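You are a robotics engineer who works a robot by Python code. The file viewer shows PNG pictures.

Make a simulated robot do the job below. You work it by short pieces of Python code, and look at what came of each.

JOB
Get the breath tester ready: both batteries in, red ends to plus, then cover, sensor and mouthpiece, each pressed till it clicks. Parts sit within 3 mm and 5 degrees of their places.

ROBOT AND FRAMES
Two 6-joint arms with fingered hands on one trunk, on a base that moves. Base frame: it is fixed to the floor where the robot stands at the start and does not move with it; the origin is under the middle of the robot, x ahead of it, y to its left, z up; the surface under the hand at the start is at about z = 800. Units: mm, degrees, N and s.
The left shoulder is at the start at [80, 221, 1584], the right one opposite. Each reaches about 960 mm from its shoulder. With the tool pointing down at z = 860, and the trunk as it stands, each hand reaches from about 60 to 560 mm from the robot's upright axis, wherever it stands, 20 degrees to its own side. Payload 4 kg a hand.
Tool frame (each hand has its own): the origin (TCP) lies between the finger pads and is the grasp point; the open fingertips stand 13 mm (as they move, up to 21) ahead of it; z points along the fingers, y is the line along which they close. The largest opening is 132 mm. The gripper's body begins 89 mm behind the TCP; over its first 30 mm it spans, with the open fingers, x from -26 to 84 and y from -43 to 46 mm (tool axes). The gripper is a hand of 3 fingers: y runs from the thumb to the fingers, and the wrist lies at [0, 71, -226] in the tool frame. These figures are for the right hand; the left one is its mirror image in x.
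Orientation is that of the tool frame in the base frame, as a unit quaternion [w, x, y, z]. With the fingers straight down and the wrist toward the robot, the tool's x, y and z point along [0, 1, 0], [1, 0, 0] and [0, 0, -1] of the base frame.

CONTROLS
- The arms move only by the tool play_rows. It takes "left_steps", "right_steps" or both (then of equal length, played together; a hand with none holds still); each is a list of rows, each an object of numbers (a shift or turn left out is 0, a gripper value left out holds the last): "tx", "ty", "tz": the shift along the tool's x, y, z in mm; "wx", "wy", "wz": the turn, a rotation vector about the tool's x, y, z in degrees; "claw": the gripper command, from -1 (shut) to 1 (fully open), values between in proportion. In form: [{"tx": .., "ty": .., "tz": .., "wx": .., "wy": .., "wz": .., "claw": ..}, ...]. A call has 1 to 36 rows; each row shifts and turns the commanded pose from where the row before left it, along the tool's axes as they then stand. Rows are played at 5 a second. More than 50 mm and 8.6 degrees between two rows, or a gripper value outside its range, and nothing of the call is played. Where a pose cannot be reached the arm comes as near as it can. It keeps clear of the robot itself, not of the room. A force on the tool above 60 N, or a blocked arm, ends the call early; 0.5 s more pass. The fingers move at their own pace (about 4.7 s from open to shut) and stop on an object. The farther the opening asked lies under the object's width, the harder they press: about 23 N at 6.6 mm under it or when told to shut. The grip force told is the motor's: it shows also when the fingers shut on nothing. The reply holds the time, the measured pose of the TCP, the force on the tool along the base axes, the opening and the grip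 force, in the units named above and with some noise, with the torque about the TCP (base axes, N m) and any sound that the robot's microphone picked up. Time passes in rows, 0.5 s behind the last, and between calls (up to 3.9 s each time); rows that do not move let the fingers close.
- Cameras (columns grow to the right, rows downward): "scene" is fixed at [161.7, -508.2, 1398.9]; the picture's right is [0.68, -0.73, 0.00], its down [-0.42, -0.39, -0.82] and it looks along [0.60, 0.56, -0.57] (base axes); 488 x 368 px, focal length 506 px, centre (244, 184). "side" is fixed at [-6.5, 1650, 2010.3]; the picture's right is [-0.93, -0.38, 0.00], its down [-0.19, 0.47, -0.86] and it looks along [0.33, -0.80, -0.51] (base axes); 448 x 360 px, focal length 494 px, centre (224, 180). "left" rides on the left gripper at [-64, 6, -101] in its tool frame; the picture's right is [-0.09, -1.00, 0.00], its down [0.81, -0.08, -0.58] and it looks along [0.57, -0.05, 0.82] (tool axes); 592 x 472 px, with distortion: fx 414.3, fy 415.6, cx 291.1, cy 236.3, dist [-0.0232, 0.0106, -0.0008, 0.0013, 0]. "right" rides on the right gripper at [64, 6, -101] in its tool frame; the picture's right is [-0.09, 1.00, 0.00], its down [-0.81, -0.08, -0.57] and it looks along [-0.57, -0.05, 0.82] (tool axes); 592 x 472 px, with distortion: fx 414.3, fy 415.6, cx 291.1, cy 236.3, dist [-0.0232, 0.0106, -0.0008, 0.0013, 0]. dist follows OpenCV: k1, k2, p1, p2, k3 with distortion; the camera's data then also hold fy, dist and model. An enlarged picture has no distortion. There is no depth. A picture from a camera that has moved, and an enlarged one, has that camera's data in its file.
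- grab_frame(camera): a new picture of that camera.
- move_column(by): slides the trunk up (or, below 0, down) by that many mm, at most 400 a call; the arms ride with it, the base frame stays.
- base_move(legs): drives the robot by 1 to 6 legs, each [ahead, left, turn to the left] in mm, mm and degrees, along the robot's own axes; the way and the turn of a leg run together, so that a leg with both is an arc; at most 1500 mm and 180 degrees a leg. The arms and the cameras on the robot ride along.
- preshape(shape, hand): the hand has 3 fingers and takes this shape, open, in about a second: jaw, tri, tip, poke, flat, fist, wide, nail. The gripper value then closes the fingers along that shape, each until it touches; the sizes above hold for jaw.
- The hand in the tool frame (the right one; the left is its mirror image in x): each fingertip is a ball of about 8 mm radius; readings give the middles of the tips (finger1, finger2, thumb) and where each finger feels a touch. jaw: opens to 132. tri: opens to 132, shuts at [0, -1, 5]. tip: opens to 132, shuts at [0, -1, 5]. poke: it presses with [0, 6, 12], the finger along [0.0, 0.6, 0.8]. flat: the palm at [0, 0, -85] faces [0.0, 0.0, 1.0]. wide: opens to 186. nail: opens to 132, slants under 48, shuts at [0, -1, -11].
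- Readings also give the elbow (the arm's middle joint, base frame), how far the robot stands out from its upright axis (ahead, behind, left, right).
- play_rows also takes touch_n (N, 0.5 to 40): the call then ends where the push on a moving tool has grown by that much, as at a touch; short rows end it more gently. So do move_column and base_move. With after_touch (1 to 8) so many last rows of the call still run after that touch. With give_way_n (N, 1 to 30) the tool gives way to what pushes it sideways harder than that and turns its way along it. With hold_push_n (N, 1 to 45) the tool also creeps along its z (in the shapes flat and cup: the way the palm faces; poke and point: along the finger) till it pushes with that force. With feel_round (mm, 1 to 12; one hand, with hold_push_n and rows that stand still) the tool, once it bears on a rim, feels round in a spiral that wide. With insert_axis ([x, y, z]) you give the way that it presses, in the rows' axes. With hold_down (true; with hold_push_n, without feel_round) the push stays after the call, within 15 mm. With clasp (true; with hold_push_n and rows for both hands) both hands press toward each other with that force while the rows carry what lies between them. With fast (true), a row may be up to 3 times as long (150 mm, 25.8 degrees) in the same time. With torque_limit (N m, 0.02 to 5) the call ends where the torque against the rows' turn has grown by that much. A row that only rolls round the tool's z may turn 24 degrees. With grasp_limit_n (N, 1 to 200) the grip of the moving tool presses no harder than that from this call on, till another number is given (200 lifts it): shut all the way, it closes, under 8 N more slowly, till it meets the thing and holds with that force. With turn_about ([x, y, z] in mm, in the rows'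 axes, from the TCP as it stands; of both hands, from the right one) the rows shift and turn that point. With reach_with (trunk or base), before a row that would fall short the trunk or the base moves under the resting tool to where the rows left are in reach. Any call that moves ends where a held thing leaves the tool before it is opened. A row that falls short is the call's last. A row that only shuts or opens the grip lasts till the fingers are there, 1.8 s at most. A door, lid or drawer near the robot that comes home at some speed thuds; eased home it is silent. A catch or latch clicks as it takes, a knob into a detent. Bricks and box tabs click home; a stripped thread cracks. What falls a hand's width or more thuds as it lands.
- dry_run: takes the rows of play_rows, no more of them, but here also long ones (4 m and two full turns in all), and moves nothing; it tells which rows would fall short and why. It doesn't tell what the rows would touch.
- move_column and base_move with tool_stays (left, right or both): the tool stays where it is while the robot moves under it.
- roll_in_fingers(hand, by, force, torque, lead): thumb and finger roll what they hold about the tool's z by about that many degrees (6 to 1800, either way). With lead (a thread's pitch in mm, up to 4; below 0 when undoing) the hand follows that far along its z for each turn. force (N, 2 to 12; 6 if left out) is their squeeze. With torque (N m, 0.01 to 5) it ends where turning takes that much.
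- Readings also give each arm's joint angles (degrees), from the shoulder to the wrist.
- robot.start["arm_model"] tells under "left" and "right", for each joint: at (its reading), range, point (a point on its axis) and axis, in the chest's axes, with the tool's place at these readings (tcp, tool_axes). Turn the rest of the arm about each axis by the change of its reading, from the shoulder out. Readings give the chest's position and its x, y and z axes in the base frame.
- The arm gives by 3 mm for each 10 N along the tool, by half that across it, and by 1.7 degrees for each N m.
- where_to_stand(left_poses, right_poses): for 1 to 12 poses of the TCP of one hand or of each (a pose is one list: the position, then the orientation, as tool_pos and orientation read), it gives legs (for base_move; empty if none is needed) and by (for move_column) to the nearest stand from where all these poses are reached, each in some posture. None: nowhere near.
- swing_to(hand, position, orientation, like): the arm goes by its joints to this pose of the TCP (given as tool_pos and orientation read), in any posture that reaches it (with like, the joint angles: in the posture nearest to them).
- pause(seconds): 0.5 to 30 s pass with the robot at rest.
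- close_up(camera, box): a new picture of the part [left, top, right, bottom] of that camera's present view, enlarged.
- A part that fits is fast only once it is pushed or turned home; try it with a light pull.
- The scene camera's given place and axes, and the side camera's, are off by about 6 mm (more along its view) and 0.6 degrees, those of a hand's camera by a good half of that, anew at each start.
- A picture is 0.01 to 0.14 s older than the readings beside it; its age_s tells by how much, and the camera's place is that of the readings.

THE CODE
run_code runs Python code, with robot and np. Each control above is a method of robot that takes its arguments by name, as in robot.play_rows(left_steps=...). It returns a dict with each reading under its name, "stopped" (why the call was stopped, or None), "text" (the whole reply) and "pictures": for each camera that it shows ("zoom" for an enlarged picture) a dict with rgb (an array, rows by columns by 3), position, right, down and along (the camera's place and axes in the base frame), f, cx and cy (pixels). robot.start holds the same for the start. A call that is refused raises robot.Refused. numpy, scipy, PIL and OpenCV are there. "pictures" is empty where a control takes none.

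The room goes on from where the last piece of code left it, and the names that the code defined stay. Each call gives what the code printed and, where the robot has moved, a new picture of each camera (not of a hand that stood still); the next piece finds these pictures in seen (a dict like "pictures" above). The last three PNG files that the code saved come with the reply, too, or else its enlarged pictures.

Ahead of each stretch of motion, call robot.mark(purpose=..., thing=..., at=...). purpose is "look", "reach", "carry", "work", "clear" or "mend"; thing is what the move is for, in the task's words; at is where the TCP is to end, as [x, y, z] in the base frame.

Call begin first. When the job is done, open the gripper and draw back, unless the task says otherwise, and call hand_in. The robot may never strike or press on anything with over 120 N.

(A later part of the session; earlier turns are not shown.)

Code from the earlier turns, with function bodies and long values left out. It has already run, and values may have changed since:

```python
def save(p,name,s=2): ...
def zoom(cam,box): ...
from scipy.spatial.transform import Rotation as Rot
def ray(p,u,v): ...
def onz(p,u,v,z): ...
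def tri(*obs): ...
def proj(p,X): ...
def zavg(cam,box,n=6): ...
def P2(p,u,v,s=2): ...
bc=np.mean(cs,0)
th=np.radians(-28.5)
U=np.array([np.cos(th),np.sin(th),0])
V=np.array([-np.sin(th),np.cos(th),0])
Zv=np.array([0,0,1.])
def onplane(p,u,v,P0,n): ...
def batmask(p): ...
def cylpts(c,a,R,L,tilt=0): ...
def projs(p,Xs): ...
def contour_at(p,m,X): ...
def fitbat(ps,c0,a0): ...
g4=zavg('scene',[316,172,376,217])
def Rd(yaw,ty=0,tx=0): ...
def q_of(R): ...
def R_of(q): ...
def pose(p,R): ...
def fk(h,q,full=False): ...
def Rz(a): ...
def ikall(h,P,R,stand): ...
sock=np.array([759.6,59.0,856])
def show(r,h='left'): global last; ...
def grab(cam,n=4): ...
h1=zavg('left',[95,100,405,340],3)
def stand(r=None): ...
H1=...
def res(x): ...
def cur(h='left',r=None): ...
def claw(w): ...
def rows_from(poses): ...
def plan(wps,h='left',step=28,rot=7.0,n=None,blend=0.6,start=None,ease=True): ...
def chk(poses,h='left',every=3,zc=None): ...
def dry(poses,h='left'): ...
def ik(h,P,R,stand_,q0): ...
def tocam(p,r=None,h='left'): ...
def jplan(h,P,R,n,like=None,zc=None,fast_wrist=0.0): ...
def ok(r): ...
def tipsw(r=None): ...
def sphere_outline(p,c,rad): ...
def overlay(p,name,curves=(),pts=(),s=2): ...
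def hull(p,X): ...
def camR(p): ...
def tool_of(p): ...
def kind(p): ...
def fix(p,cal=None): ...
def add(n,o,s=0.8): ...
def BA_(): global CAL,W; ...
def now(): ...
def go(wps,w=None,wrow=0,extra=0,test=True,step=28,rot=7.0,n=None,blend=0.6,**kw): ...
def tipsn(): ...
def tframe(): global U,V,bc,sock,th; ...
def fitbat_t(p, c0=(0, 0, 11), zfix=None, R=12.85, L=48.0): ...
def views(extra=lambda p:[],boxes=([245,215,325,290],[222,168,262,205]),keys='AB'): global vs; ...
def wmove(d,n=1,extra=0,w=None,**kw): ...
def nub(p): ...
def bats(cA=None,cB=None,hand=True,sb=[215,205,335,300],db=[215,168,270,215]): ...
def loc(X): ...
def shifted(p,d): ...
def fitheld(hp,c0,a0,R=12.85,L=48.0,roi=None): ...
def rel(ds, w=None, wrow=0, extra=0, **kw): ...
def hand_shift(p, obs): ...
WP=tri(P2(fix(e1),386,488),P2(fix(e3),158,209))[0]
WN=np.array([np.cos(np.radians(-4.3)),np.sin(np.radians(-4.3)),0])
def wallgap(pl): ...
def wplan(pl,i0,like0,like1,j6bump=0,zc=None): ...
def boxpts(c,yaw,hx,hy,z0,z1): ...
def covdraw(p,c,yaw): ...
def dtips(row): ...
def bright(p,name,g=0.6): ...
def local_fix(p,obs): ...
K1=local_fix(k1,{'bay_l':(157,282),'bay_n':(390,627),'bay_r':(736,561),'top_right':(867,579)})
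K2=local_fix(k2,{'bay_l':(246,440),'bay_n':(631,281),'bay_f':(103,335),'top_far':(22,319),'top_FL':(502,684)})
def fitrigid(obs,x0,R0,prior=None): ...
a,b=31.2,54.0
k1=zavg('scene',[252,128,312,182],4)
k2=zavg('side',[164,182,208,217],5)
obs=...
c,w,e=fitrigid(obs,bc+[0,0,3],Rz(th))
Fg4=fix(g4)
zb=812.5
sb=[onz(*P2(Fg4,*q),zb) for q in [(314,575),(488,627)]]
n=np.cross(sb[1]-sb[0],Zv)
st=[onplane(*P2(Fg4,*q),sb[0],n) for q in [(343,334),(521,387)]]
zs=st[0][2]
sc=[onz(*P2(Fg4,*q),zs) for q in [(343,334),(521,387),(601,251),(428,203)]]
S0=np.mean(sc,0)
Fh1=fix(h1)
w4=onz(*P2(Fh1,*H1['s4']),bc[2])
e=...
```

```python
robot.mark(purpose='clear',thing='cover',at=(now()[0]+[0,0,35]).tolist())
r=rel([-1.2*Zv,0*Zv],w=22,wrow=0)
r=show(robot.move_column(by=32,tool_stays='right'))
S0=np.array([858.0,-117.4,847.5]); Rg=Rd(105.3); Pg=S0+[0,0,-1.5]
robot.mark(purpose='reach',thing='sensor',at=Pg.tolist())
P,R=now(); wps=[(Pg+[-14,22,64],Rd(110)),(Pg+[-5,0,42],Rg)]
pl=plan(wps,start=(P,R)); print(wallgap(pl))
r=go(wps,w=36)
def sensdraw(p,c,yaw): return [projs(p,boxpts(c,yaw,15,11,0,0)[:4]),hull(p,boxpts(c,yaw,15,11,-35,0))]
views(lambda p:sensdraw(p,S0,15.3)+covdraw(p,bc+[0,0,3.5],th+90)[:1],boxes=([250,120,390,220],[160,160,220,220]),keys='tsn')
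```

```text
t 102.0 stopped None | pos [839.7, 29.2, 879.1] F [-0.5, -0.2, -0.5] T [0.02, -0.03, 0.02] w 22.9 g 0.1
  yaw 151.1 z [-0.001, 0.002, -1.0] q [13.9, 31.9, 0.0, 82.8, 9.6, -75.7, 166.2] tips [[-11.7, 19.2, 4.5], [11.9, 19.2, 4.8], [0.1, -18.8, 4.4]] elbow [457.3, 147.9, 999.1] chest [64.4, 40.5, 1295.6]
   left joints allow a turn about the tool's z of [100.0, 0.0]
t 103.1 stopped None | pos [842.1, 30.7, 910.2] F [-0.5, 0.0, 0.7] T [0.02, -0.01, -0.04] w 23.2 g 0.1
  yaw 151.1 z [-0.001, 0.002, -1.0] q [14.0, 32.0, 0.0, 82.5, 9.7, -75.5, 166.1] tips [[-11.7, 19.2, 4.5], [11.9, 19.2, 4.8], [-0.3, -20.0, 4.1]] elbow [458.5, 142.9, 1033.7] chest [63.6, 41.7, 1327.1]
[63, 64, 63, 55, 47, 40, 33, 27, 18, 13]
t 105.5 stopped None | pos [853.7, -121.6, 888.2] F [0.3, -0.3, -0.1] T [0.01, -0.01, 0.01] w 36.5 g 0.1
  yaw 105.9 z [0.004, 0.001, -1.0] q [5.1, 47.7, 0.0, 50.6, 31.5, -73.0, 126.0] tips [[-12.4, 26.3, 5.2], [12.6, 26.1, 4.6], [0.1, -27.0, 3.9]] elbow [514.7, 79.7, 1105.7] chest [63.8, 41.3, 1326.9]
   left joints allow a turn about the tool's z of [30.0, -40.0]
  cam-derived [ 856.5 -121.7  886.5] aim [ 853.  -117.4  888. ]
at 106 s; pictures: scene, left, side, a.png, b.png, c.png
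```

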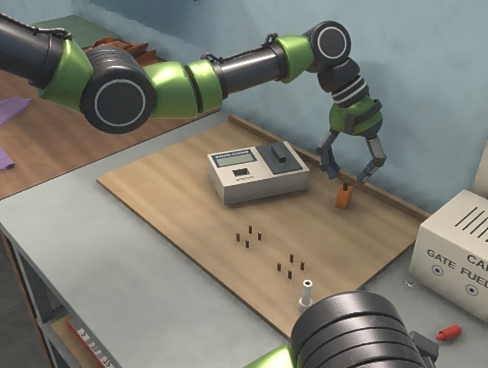

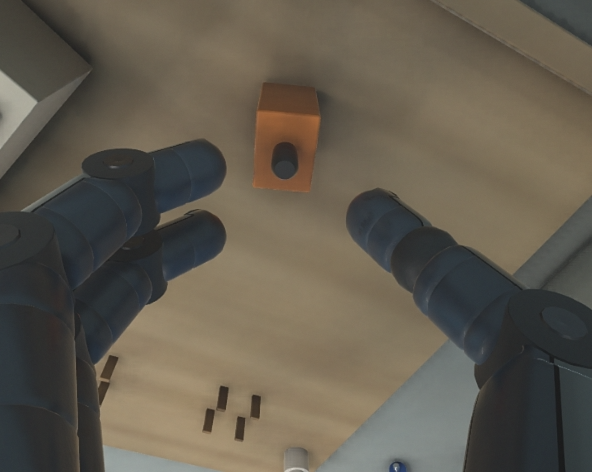

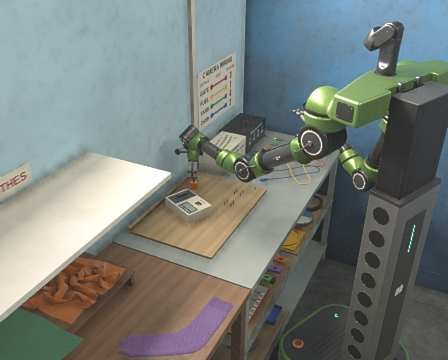

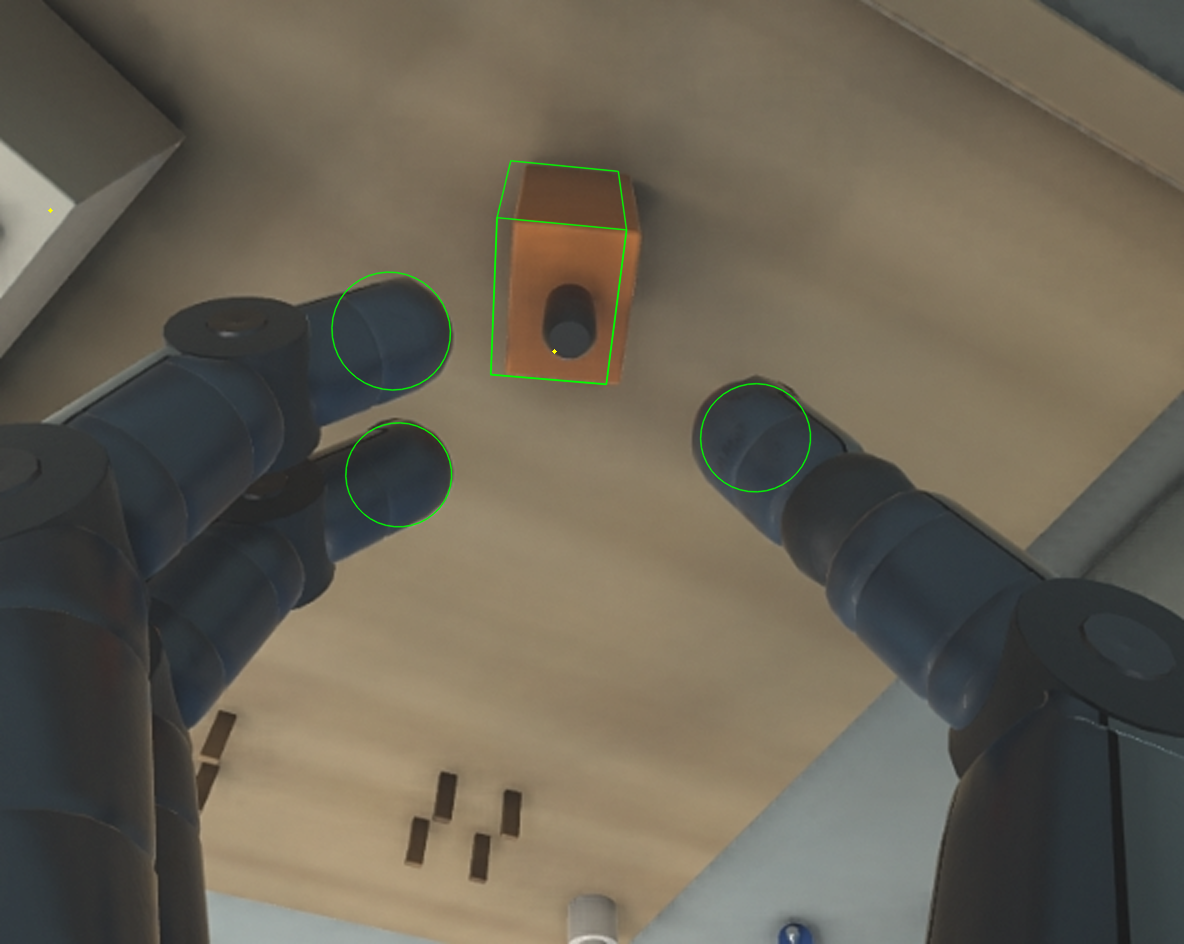

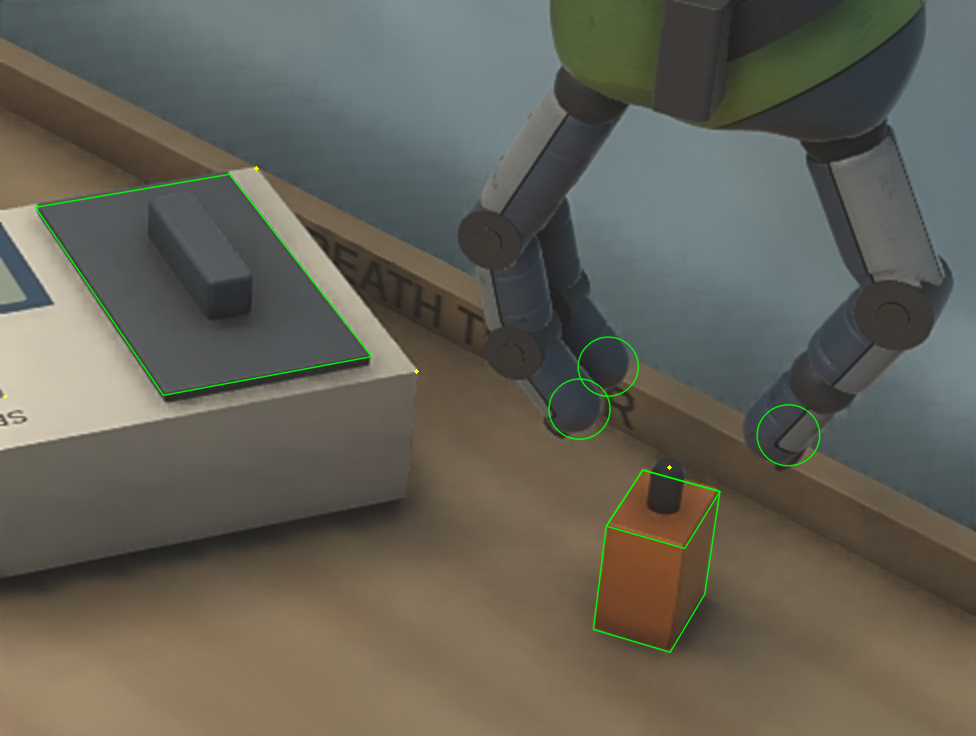

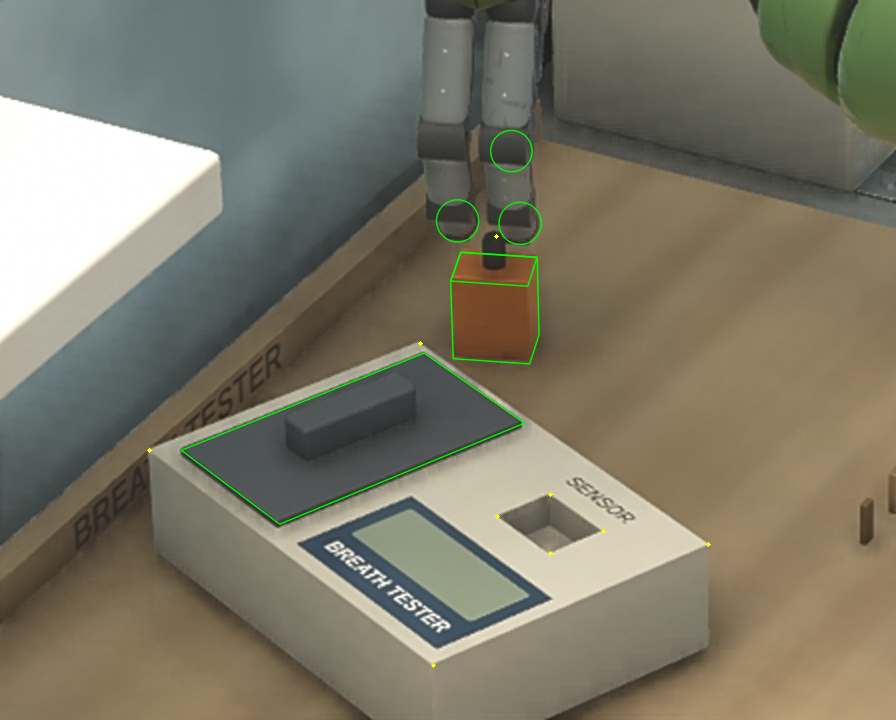

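```python
hp=fix(vs[0]); P,R=now()
obs=[(hp,(15,10.8,0),(514,222)),(hp,(15,-10.8,0),(642,233)),(hp,(-15,-10.8,0),(621,384)),(hp,(-15,10.8,0),(505,375)),(hp,(15,10.8,-35),(526,165)),(hp,(15,-10.8,-35),(633,176)),(hp,(0,0,14),(569,338))]
c,w,e=fitrigid(obs,S0,Rz(15.3),prior=np.array([.3,.3,5])); print(c,w,e,R.T@(c-P))
d,e=hand_shift(hp,{'top_right':(74,205),'nip':(569,338)}); print(d,e, S0-d)
c_=(c+S0-d)/2
Pg=c_+[0,0,-1.2]; Rg=Rd(105.3+w[2])
r=go([(Pg+[0,0,22],Rg),(Pg,Rg)],step=6,touch_n=3)
views(lambda p:sensdraw(p,S0,15.3),boxes=([305,155,385,220],[175,165,212,200]),keys='tsn')
```

```text
[ 857.9 -120.5  845.5] [-0.2  0.2 -0.1] [ 0.9 -0.9 -0.6 -0.3 -1.   0.2  1.2 -0.2  0.3 -0.4 -1.2 -0.6  0.4  1.9
 -0.5  0.6 -0. ] [-1.4  0.9 41.1]
[-1.1  2.1  3. ] [ 0.2 -1.4 -0.3  1.6 -0.4  0.7  1. ] [ 859.1 -119.5  844.5]
t 108.0 stopped None | pos [853.9, -117.5, 846.5] F [-0.6, -0.4, 0.7] T [0.02, 0.03, 0.0] w 36.5 g 0.2
  yaw 104.7 z [-0.006, -0.003, -1.0] q [5.6, 48.3, 0.0, 42.4, 33.8, -67.8, 120.7] tips [[-12.4, 26.3, 5.2], [12.6, 26.1, 4.6], [0.1, -27.0, 3.9]] elbow [516.5, 82.9, 1104.6] chest [63.9, 41.2, 1326.9]
   left joints allow a turn about the tool's z of [20.0, -40.0]
  cam-derived [ 856.  -116.7  845.6] aim [ 858.5 -120.   843.8]
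at 108 s; pictures: scene, left, side, a.png, b.png, c.png
```

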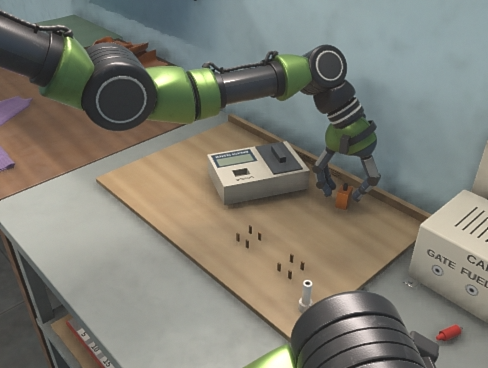

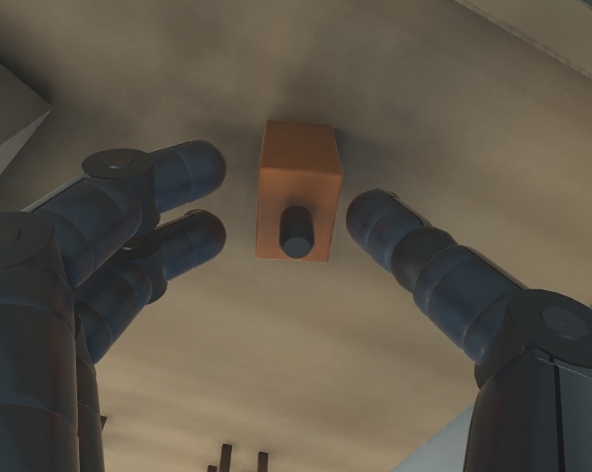

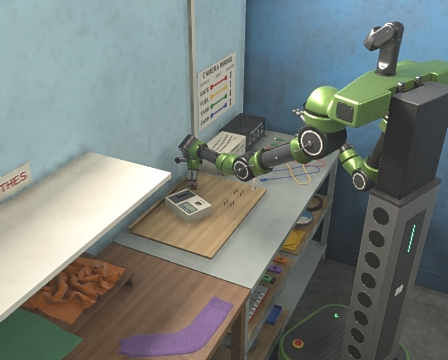

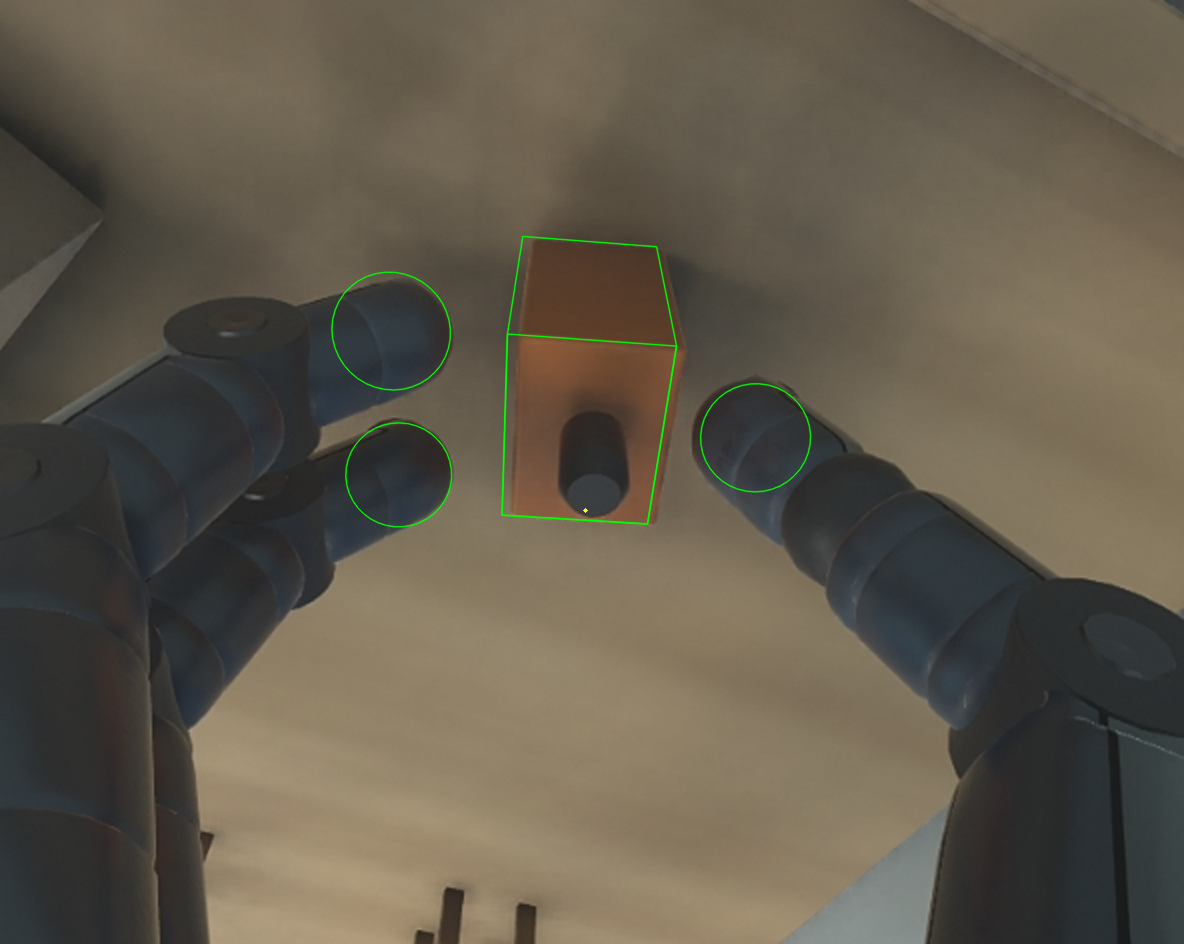

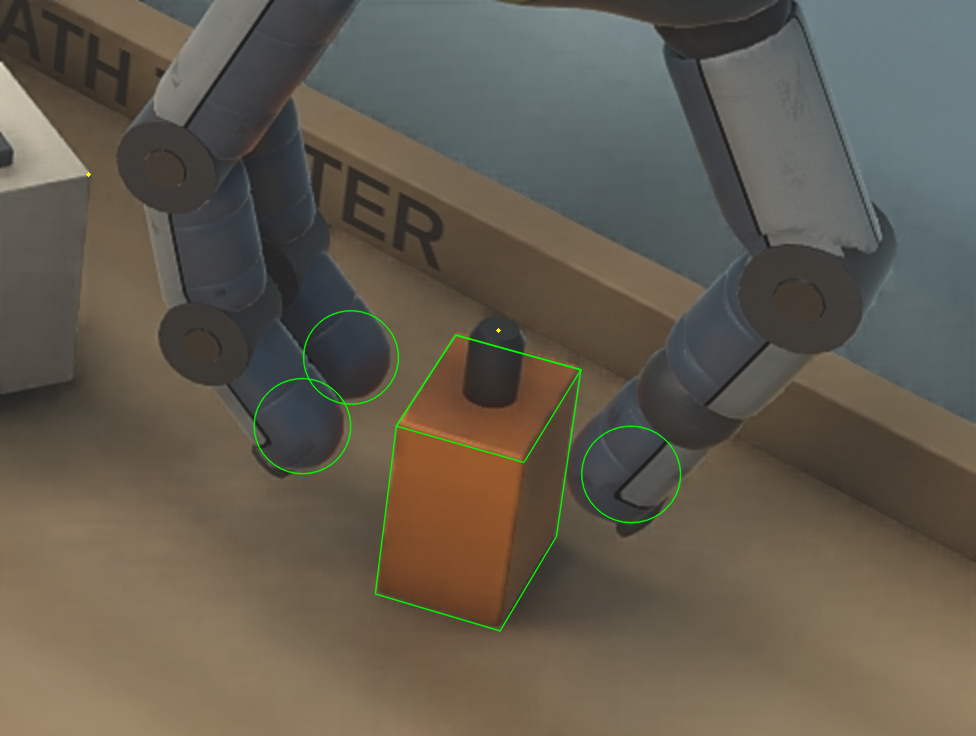

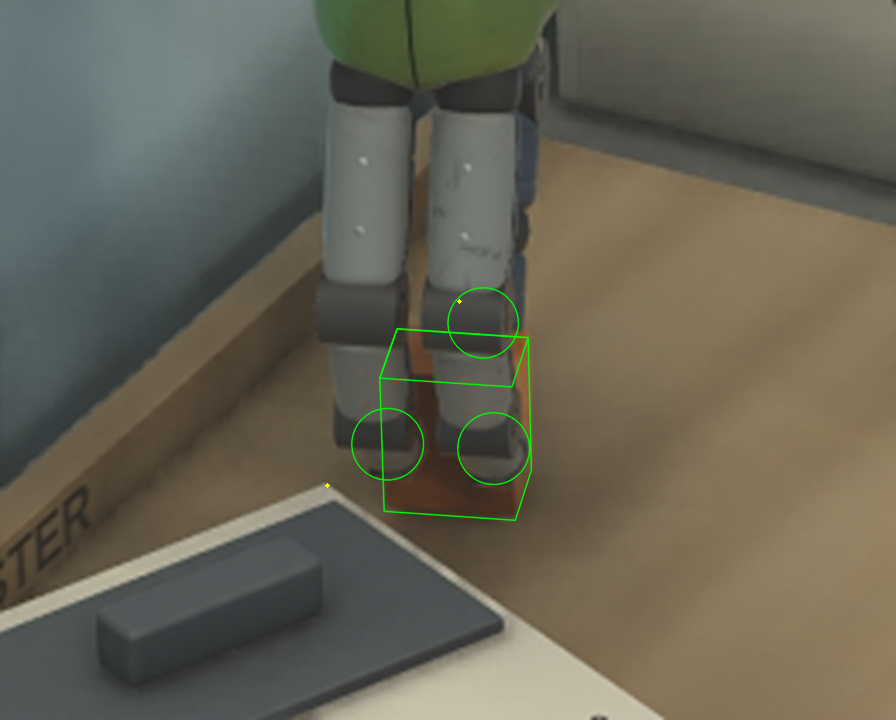

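```python
hp=fix(vs[0]); P,R=now()
obs=[(hp,(15,10.8,0),(518,336)),(hp,(15,-10.8,0),(686,348)),(hp,(-15,-10.8,0),(656,525)),(hp,(-15,10.8,0),(511,515)),(hp,(15,10.8,-35),(533,240)),(hp,(15,-10.8,-35),(665,251)),(hp,(0,0,14),(593,495))]
c,w,e=fitrigid(obs,S0,Rz(15.3),prior=np.array([.3,.3,5])); t=R.T@(c-P); print(c,w,e,t)
r=show(robot.play_rows(left_steps=[{'tx':float(t[0])*.8,'ty':float(t[1]),'tz':0.8},{'claw':-1},{}],grasp_limit_n=18))
views(lambda p:sensdraw(p,S0,15.3),boxes=([305,155,385,220],[175,165,212,200]),keys='tsn')
```

```text
[ 857.8 -118.9  846.8] [-0.2  0.2 -0.1] [ 1.1 -0.3 -0.7 -0.1 -0.9 -0.3  0.7  0.1  0.1 -0.5 -0.8 -0.7  0.2  1.5
 -0.5  0.8 -0. ] [-1.2 -2.6 -1.2]
t 109.9 stopped None | pos [855.2, -119.3, 845.0] F [0.4, 0.6, 0.3] T [-0.01, 0.04, 0.0] w 19.5 g 17.7
  yaw 104.7 z [-0.006, -0.003, -1.0] q [5.5, 49.2, 0.0, 40.7, 33.9, -67.0, 120.3] tips [[-11.8, 16.2, 5.2], [12.6, 16.3, 5.6], [-0.4, -16.5, 2.7]] elbow [521.8, 82.1, 1110.7] chest [63.9, 41.3, 1326.9]
   left_mean force [-0.32, 0.1, 0.9]
   left_touch [[-12.3, 10.9, 4.9], [12.0, 10.6, 5.3], [0.4, -11.7, 2.9]]
   right_mean force [0.2, 0.0, 0.02]
   left joints allow a turn about the tool's z of [20.0, -40.0]
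at 110 s; pictures: scene, left, side, a.png, b.png, c.png
```

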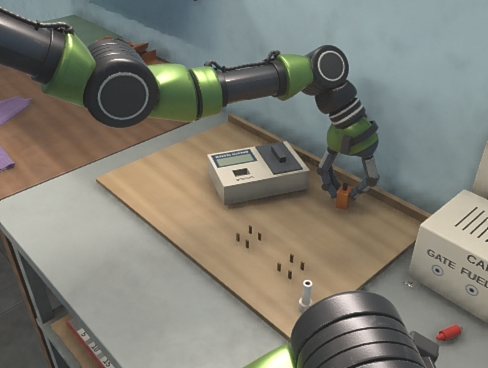

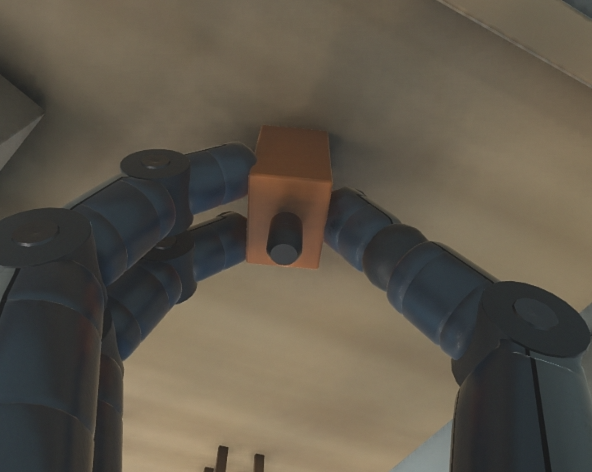

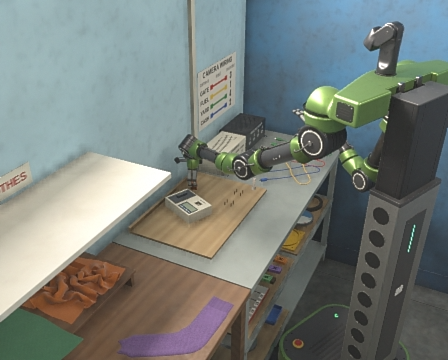

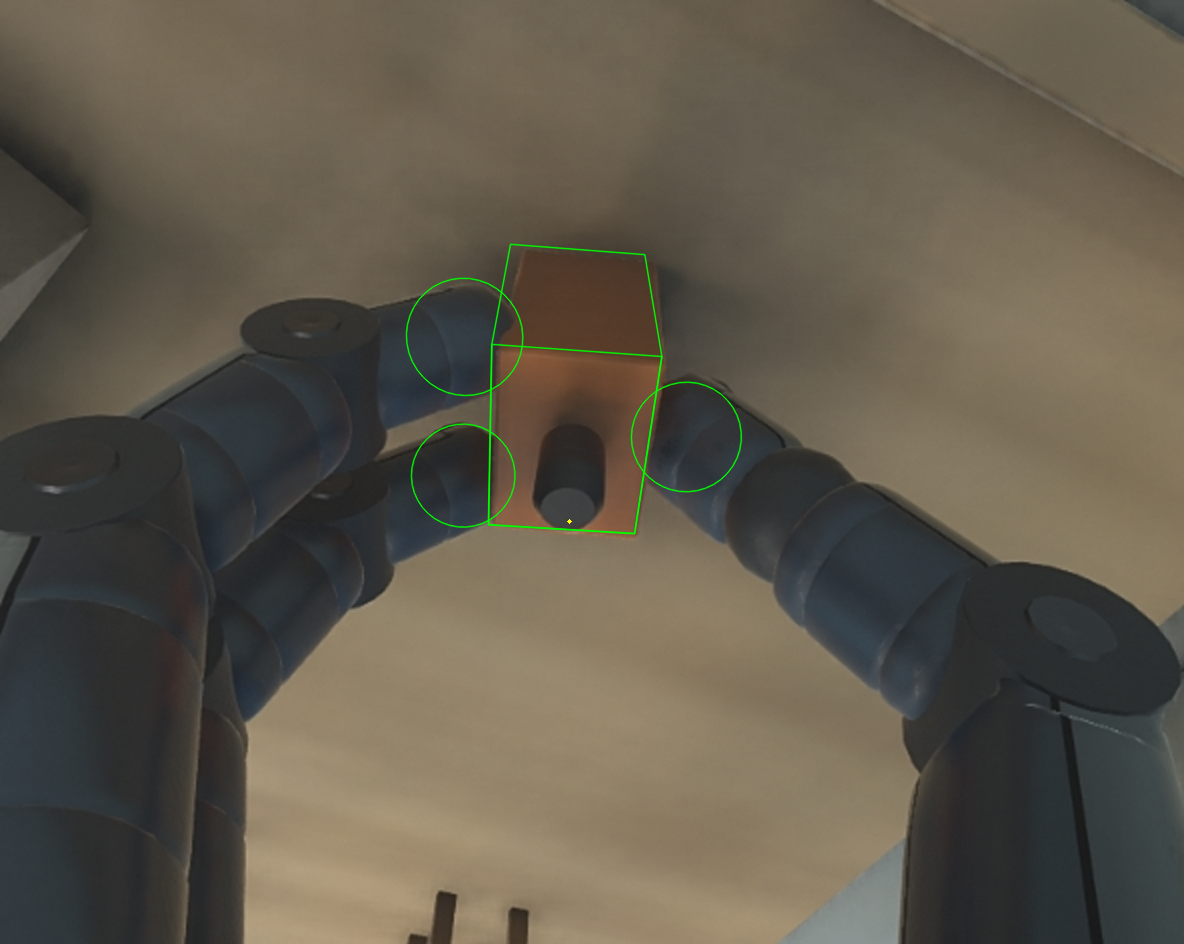

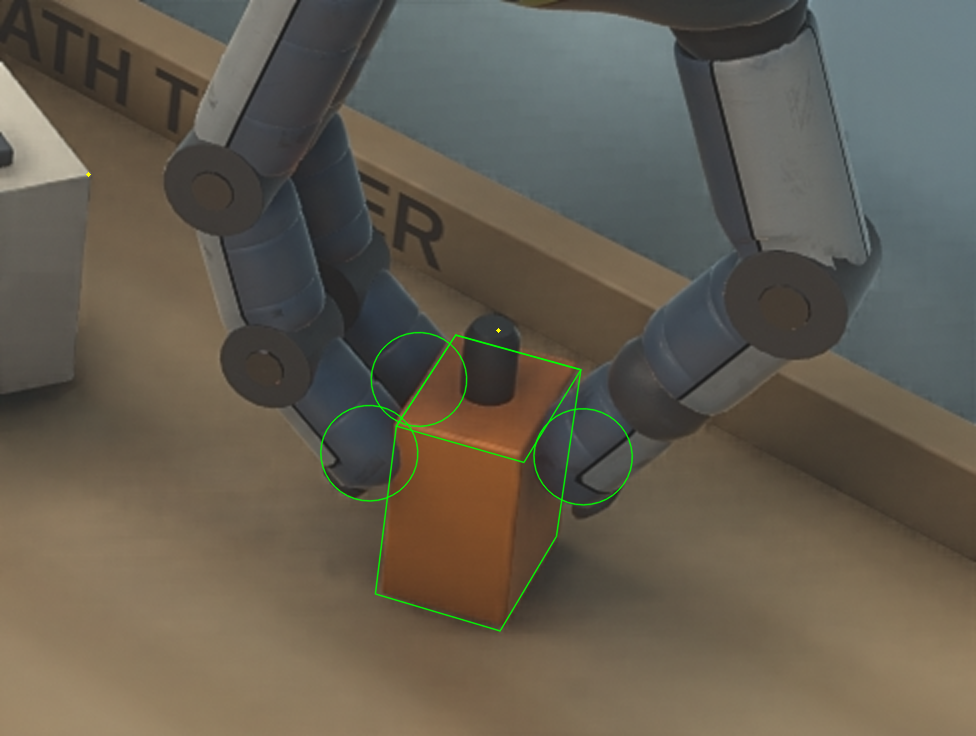

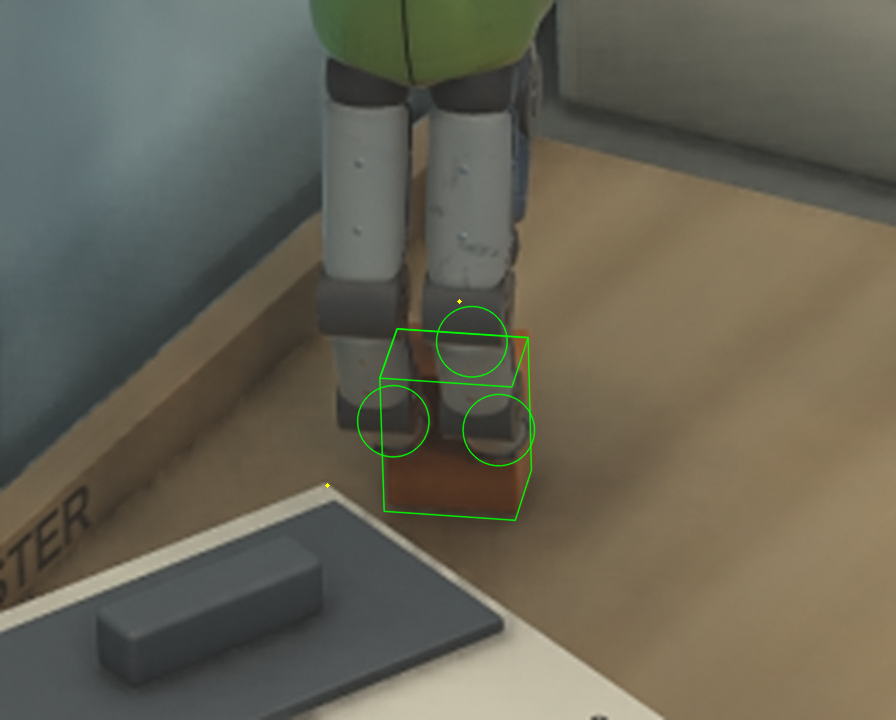

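```python
Rp=Rd(th+90); Pp=sock+[0,0,-14.6+33]
robot.mark(purpose='carry',thing='sensor',at=Pp.tolist())
r=show(robot.move_column(by=92,tool_stays='right'))
if ok(r):
    P,R=now(); wps=[(P+[-30,30,-3],Rd(100)),(Pp+[0,0,25],Rp)]
    pl=plan(wps,start=(P,R)); print(wallgap(pl))
    r=go(wps,step=24)
SB=([205,125,285,195],[175,180,213,216])
views(lambda p:sensdraw(p,Pp+[0,0,27],th),boxes=SB,keys='ts')
```

```text
t 111.9 stopped None | pos [855.5, -120.8, 936.0] F [0.3, -0.1, 0.7] T [-0.01, 0.01, 0.0] w 19.5 g 18.1
  yaw 104.7 z [-0.006, -0.003, -1.0] q [5.4, 49.1, 0.0, 40.9, 33.9, -67.0, 120.3] tips [[-11.8, 16.2, 5.2], [12.6, 16.3, 5.6], [-0.4, -16.5, 2.7]] elbow [518.6, 83.3, 1203.6] chest [64.7, 39.8, 1420.4]
   left_touch [[-12.6, 11.5, 5.4], [12.4, 10.8, 5.4], [0.4, -10.5, 2.6]]
[8, 18, 35, 48, 60, 72, 86, 100, 114, 122]
t 114.4 stopped None | pos [750.9, 55.0, 904.7] F [0.8, 0.8, -0.1] T [0.02, 0.02, 0.0] w 19.0 g 18.4
  yaw 61.5 z [0.005, 0.005, -1.0] q [19.4, 27.8, 0.0, 72.9, 39.9, -110.7, 81.3] tips [[-11.8, 16.2, 5.2], [12.6, 16.3, 5.6], [0.1, -17.3, 3.4]] elbow [441.7, 170.2, 1105.7] chest [64.4, 42.1, 1418.9]
   left_touch [[-11.5, 10.1, 5.7], [11.2, 10.0, 4.6], [-0.3, -11.5, 2.9]]
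   left joints allow a turn about the tool's z of [10.0, -90.0]
  cam-derived [752.5  55.7 905.5] aim [754.4  55.4 903.5]
at 114 s; pictures: scene, left, side, a.png, b.png, c.png
```

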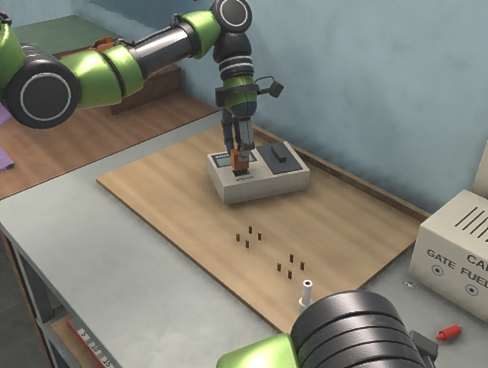

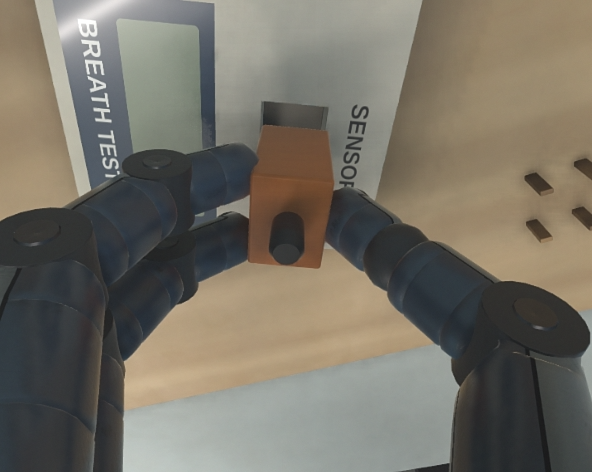

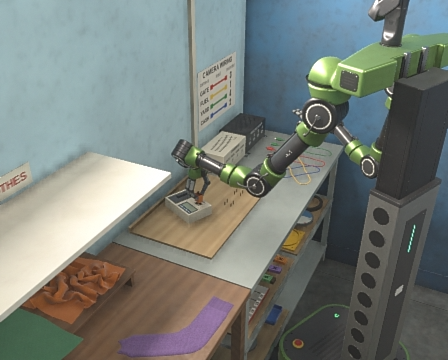

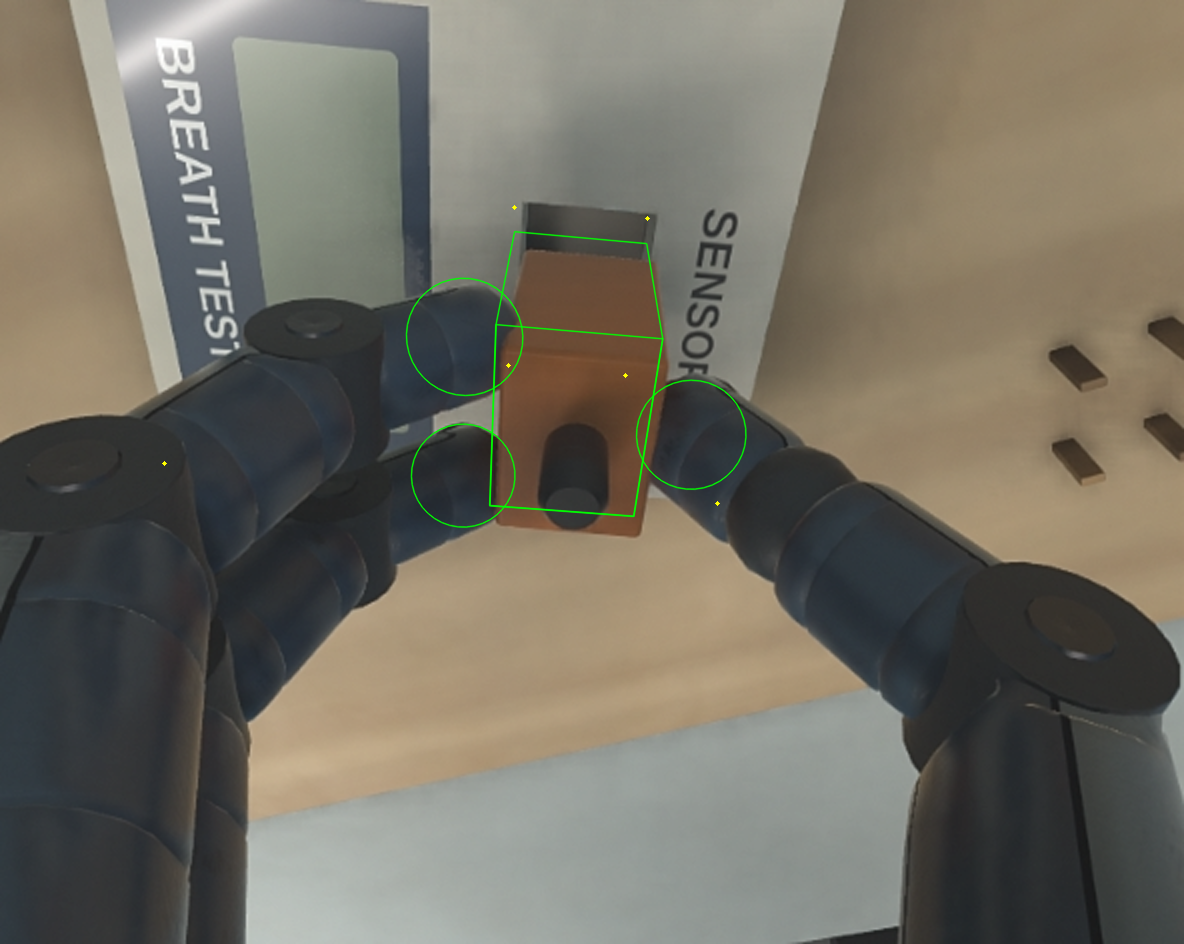

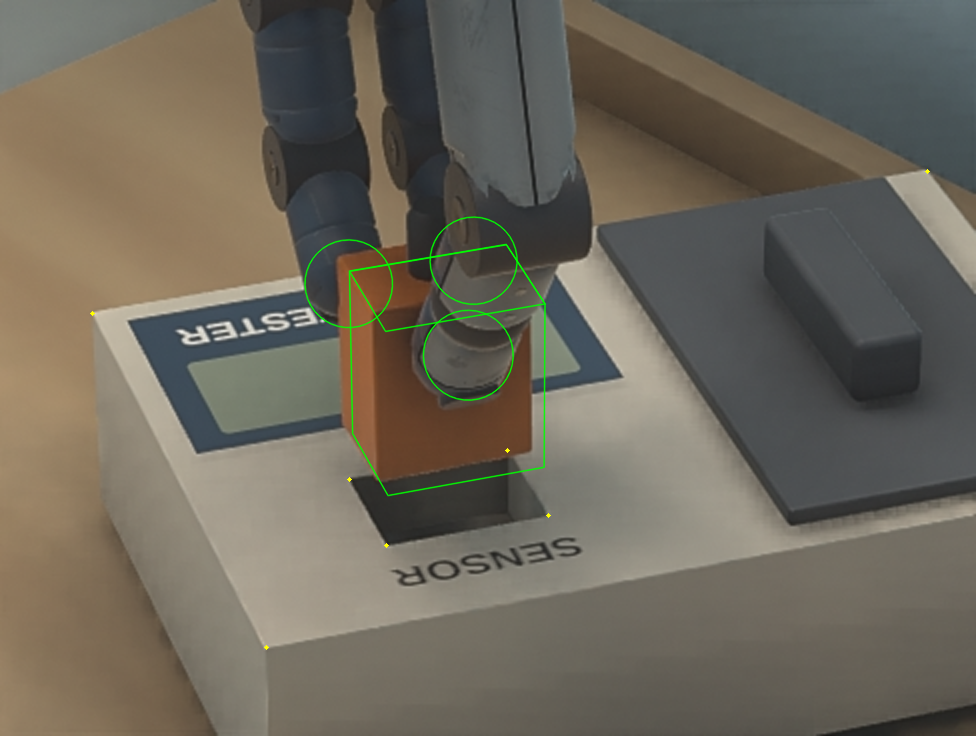

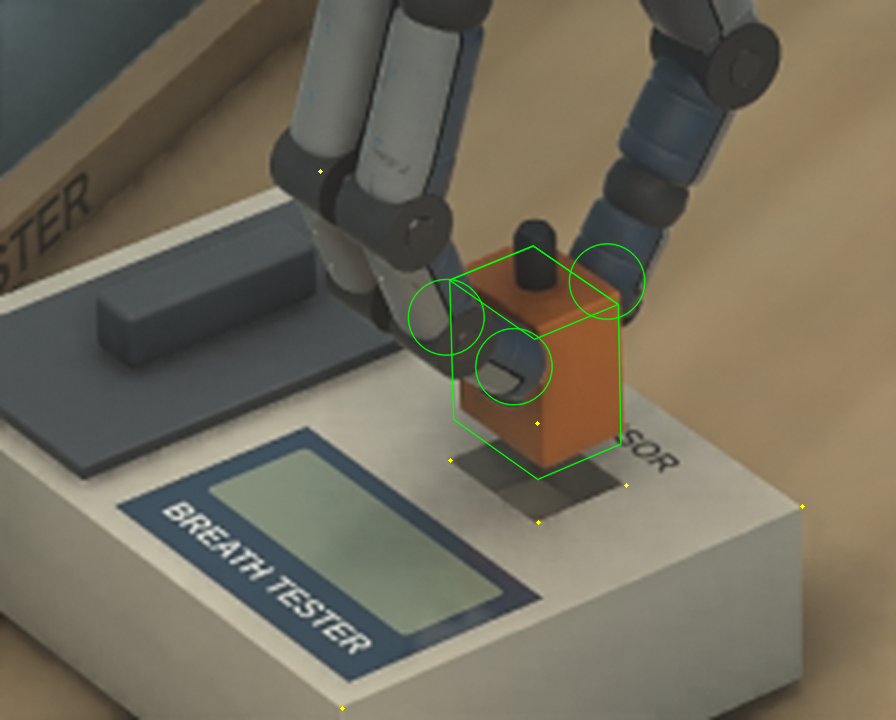

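```python
k1=zavg('scene',[212,138,268,182],4); k2=zavg('side',[184,188,210,210],6); k3=zavg('left',[180,90,410,275],3)
bright(k1,'a.png',.7); bright(k2,'b.png',.7); bright(k3,'c.png',.7)
```

```text
at 114 s; pictures: a.png, b.png, c.png
```

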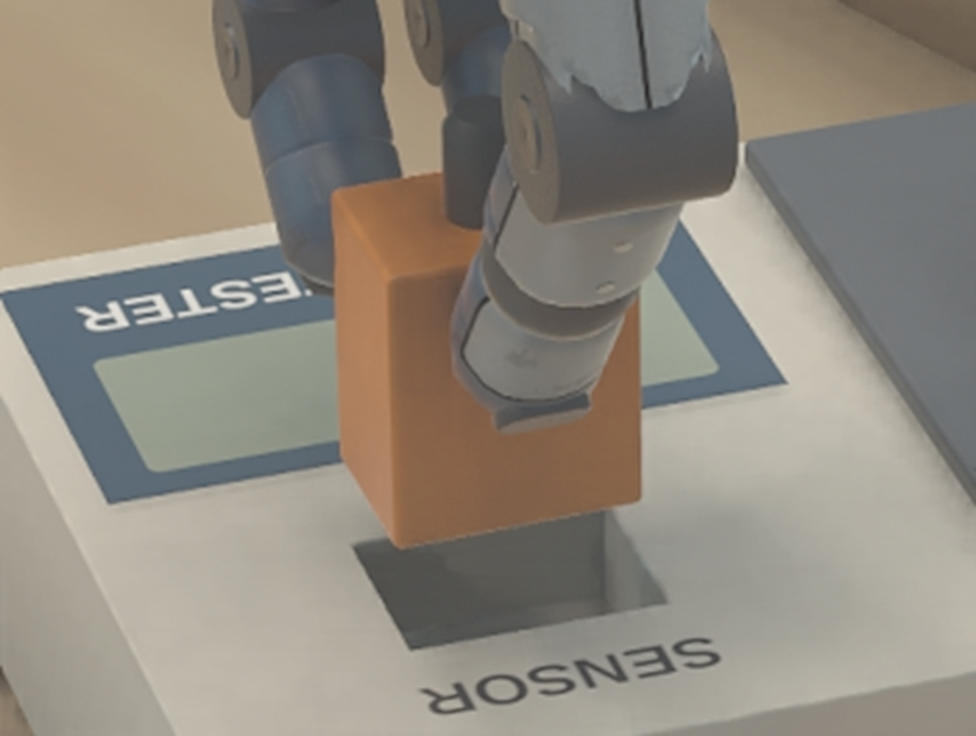

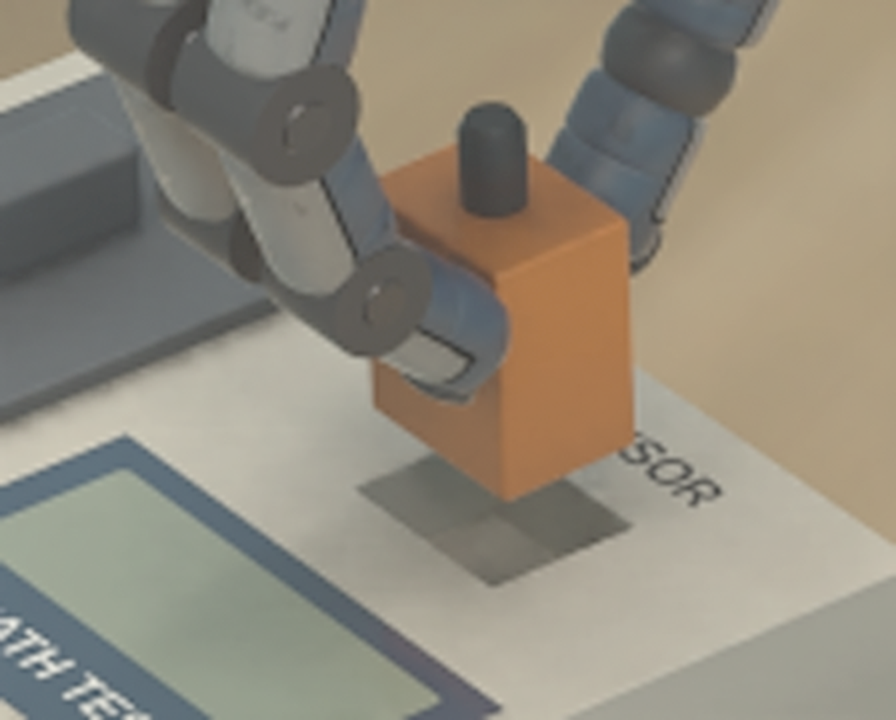

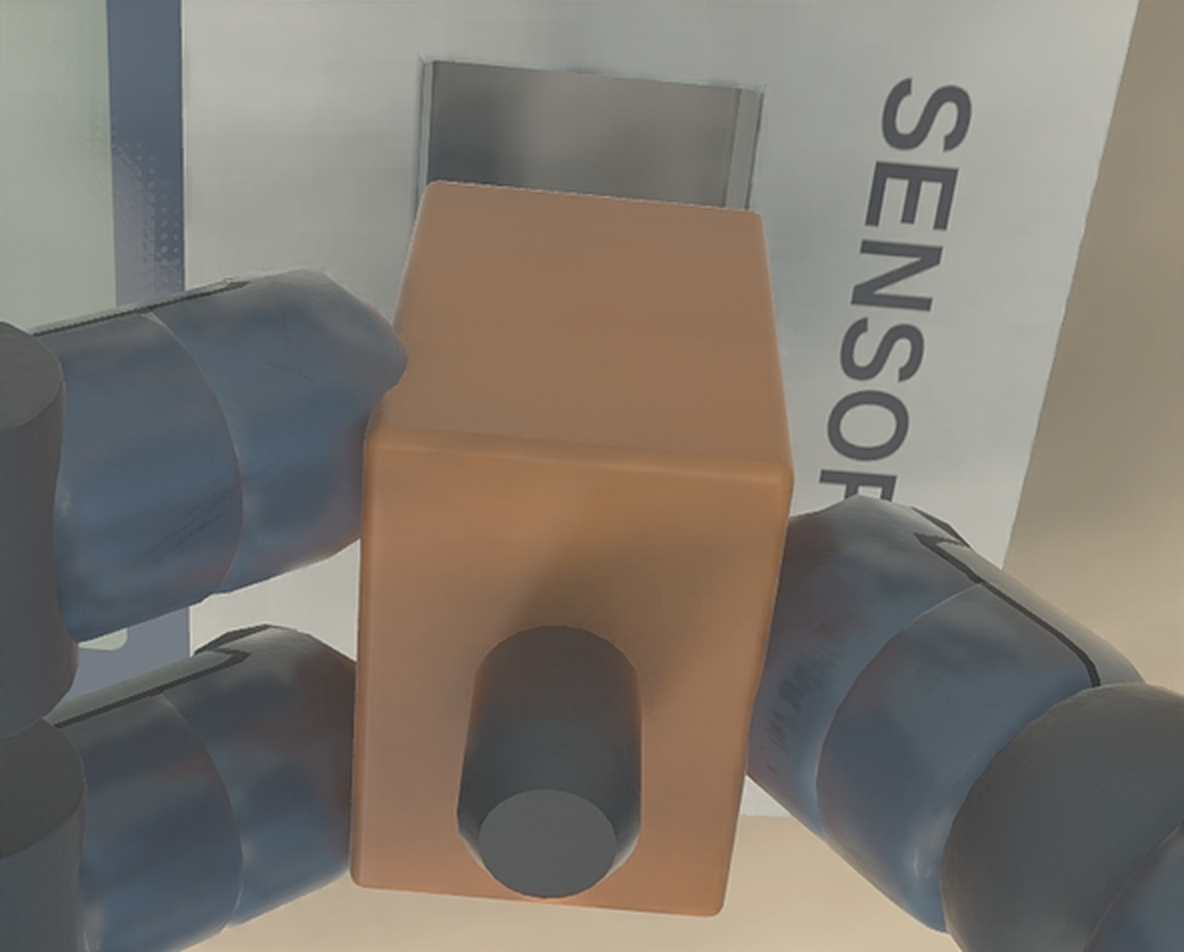

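```python
K1=local_fix(k1,{'s1':(351,545),'s2':(410,650),'s3':(668,602)})
K2=local_fix(k2,{'s1':(496,588),'s2':(634,524),'s4':(355,489)})
obs=[(K1,(-15,-11,0),(398,551)),(K1,(15,-11,0),(643,503)),(K1,(-15,11,0),(340,455)),(K1,(-15,11,35),(330,191)),(K1,(-15,-11,35),(388,281)),
(K2,(-15,11,0),(509,502)),(K2,(-15,-11,0),(637,441)),(K2,(15,11,0),(373,406)),(K2,(-15,-11,35),(629,222)),(K2,(-15,11,35),(499,277))]
c,w,e=fitrigid(obs,sock+[0,0,13],Rz(th)); print(loc(c)-loc(sock),w,e)
hp=fix(k3); P,R=now()
obs=[(hp,(15,11,0),(427,179)),(hp,(15,-11,0),(762,212)),(hp,(15,11,35),(364,431)),(hp,(15,-11,35),(795,469)),(hp,(-15,-11,35),(721,918)),(hp,(-15,11,35),(351,886))]
c2,w2,e=fitrigid(obs,sock+[0,0,13],Rz(th)); print(loc(c2)-loc(sock),w2,e, 'in tool',R.T@(c2-P))
zz=sock[2]+c2[2]-c[2]; sp=[loc(onz(*P2(hp,*q),zz)) for q in [(421,59),(764,90)]]; print(sp); so=np.mean(sp,0)-[15.7,0,0]; print('hand: bottom rel socket',loc(c2)-so)
```

```text
pix off [[0.1, 0.5], [0.5, 0.3], [0.2, -0.0]]
pix off [[0.4, 0.6], [-1.0, -1.7], [0.1, 0.4]]
[-2.1 -0.6 14. ] [-1.5 -0.1  0.3] [-0.8 -1.2  1.1 -0.4 -0.4 -0.3  0.4  0.1  0.5  0.7 -0.5  0.1  1.6  0.3
 -0.6  0.1  1.1 -0.8 -0.7  1.6]
[-2.1 -2.1 12.6] [-1.6 -0.1  0.4] [-1.3  0.5  1.4 -0.1  0.3 -0.2 -0.2  0.2 -0.  -0.4 -0.1 -0.1] in tool [ 0.3 -1.6 32.8]
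[array([-70.7, -14. , 858.8]), array([-70.7, -37.7, 858.8])]
hand: bottom rel socket [-2.6 -0.5 14. ]
at 114 s; pictures: none, as the robot has not moved
```

```python
P,R=now(); foot=P+R@[0.3,-1.6,32.8]
dR=Rot.from_rotvec(np.radians(1.55*U+0.1*V-0.35*Zv)).as_matrix(); R2=dR@R
P2_=foot+2.3*U+0.55*V-11*Zv-R2@[0.3,-1.6,32.8]
r=go([(P2_,R2)],n=3)
k1=zavg('scene',[212,138,268,182],4); k2=zavg('side',[184,188,210,210],6); k3=zavg('left',[180,90,410,275],3)
bright(k1,'a.png',.7); bright(k2,'b.png',.7); bright(k3,'c.png',.7)
```

```text
t 115.3 stopped None | pos [753.9, 53.3, 896.1] F [0.0, -0.1, -0.3] T [0.04, 0.0, 0.02] w 19.0 g 18.4
  yaw 61.5 z [0.011, 0.028, -1.0] q [18.7, 28.2, 0.0, 71.0, 38.2, -109.2, 80.5] tips [[-11.8, 16.2, 5.2], [12.6, 16.3, 5.6], [0.1, -17.3, 3.4]] elbow [439.1, 169.0, 1108.1] chest [64.4, 42.0, 1418.9]
   left_touch [[-12.0, 9.3, 5.2], [12.2, 10.5, 4.9], [-0.9, -11.4, 2.8]]
   left joints allow a turn about the tool's z of [10.0, -90.0]
  cam-derived [755.6  52.8 894.6] aim [754.4  54.2 894.5]
at 115 s; pictures: scene, left, side, a.png, b.png, c.png
```

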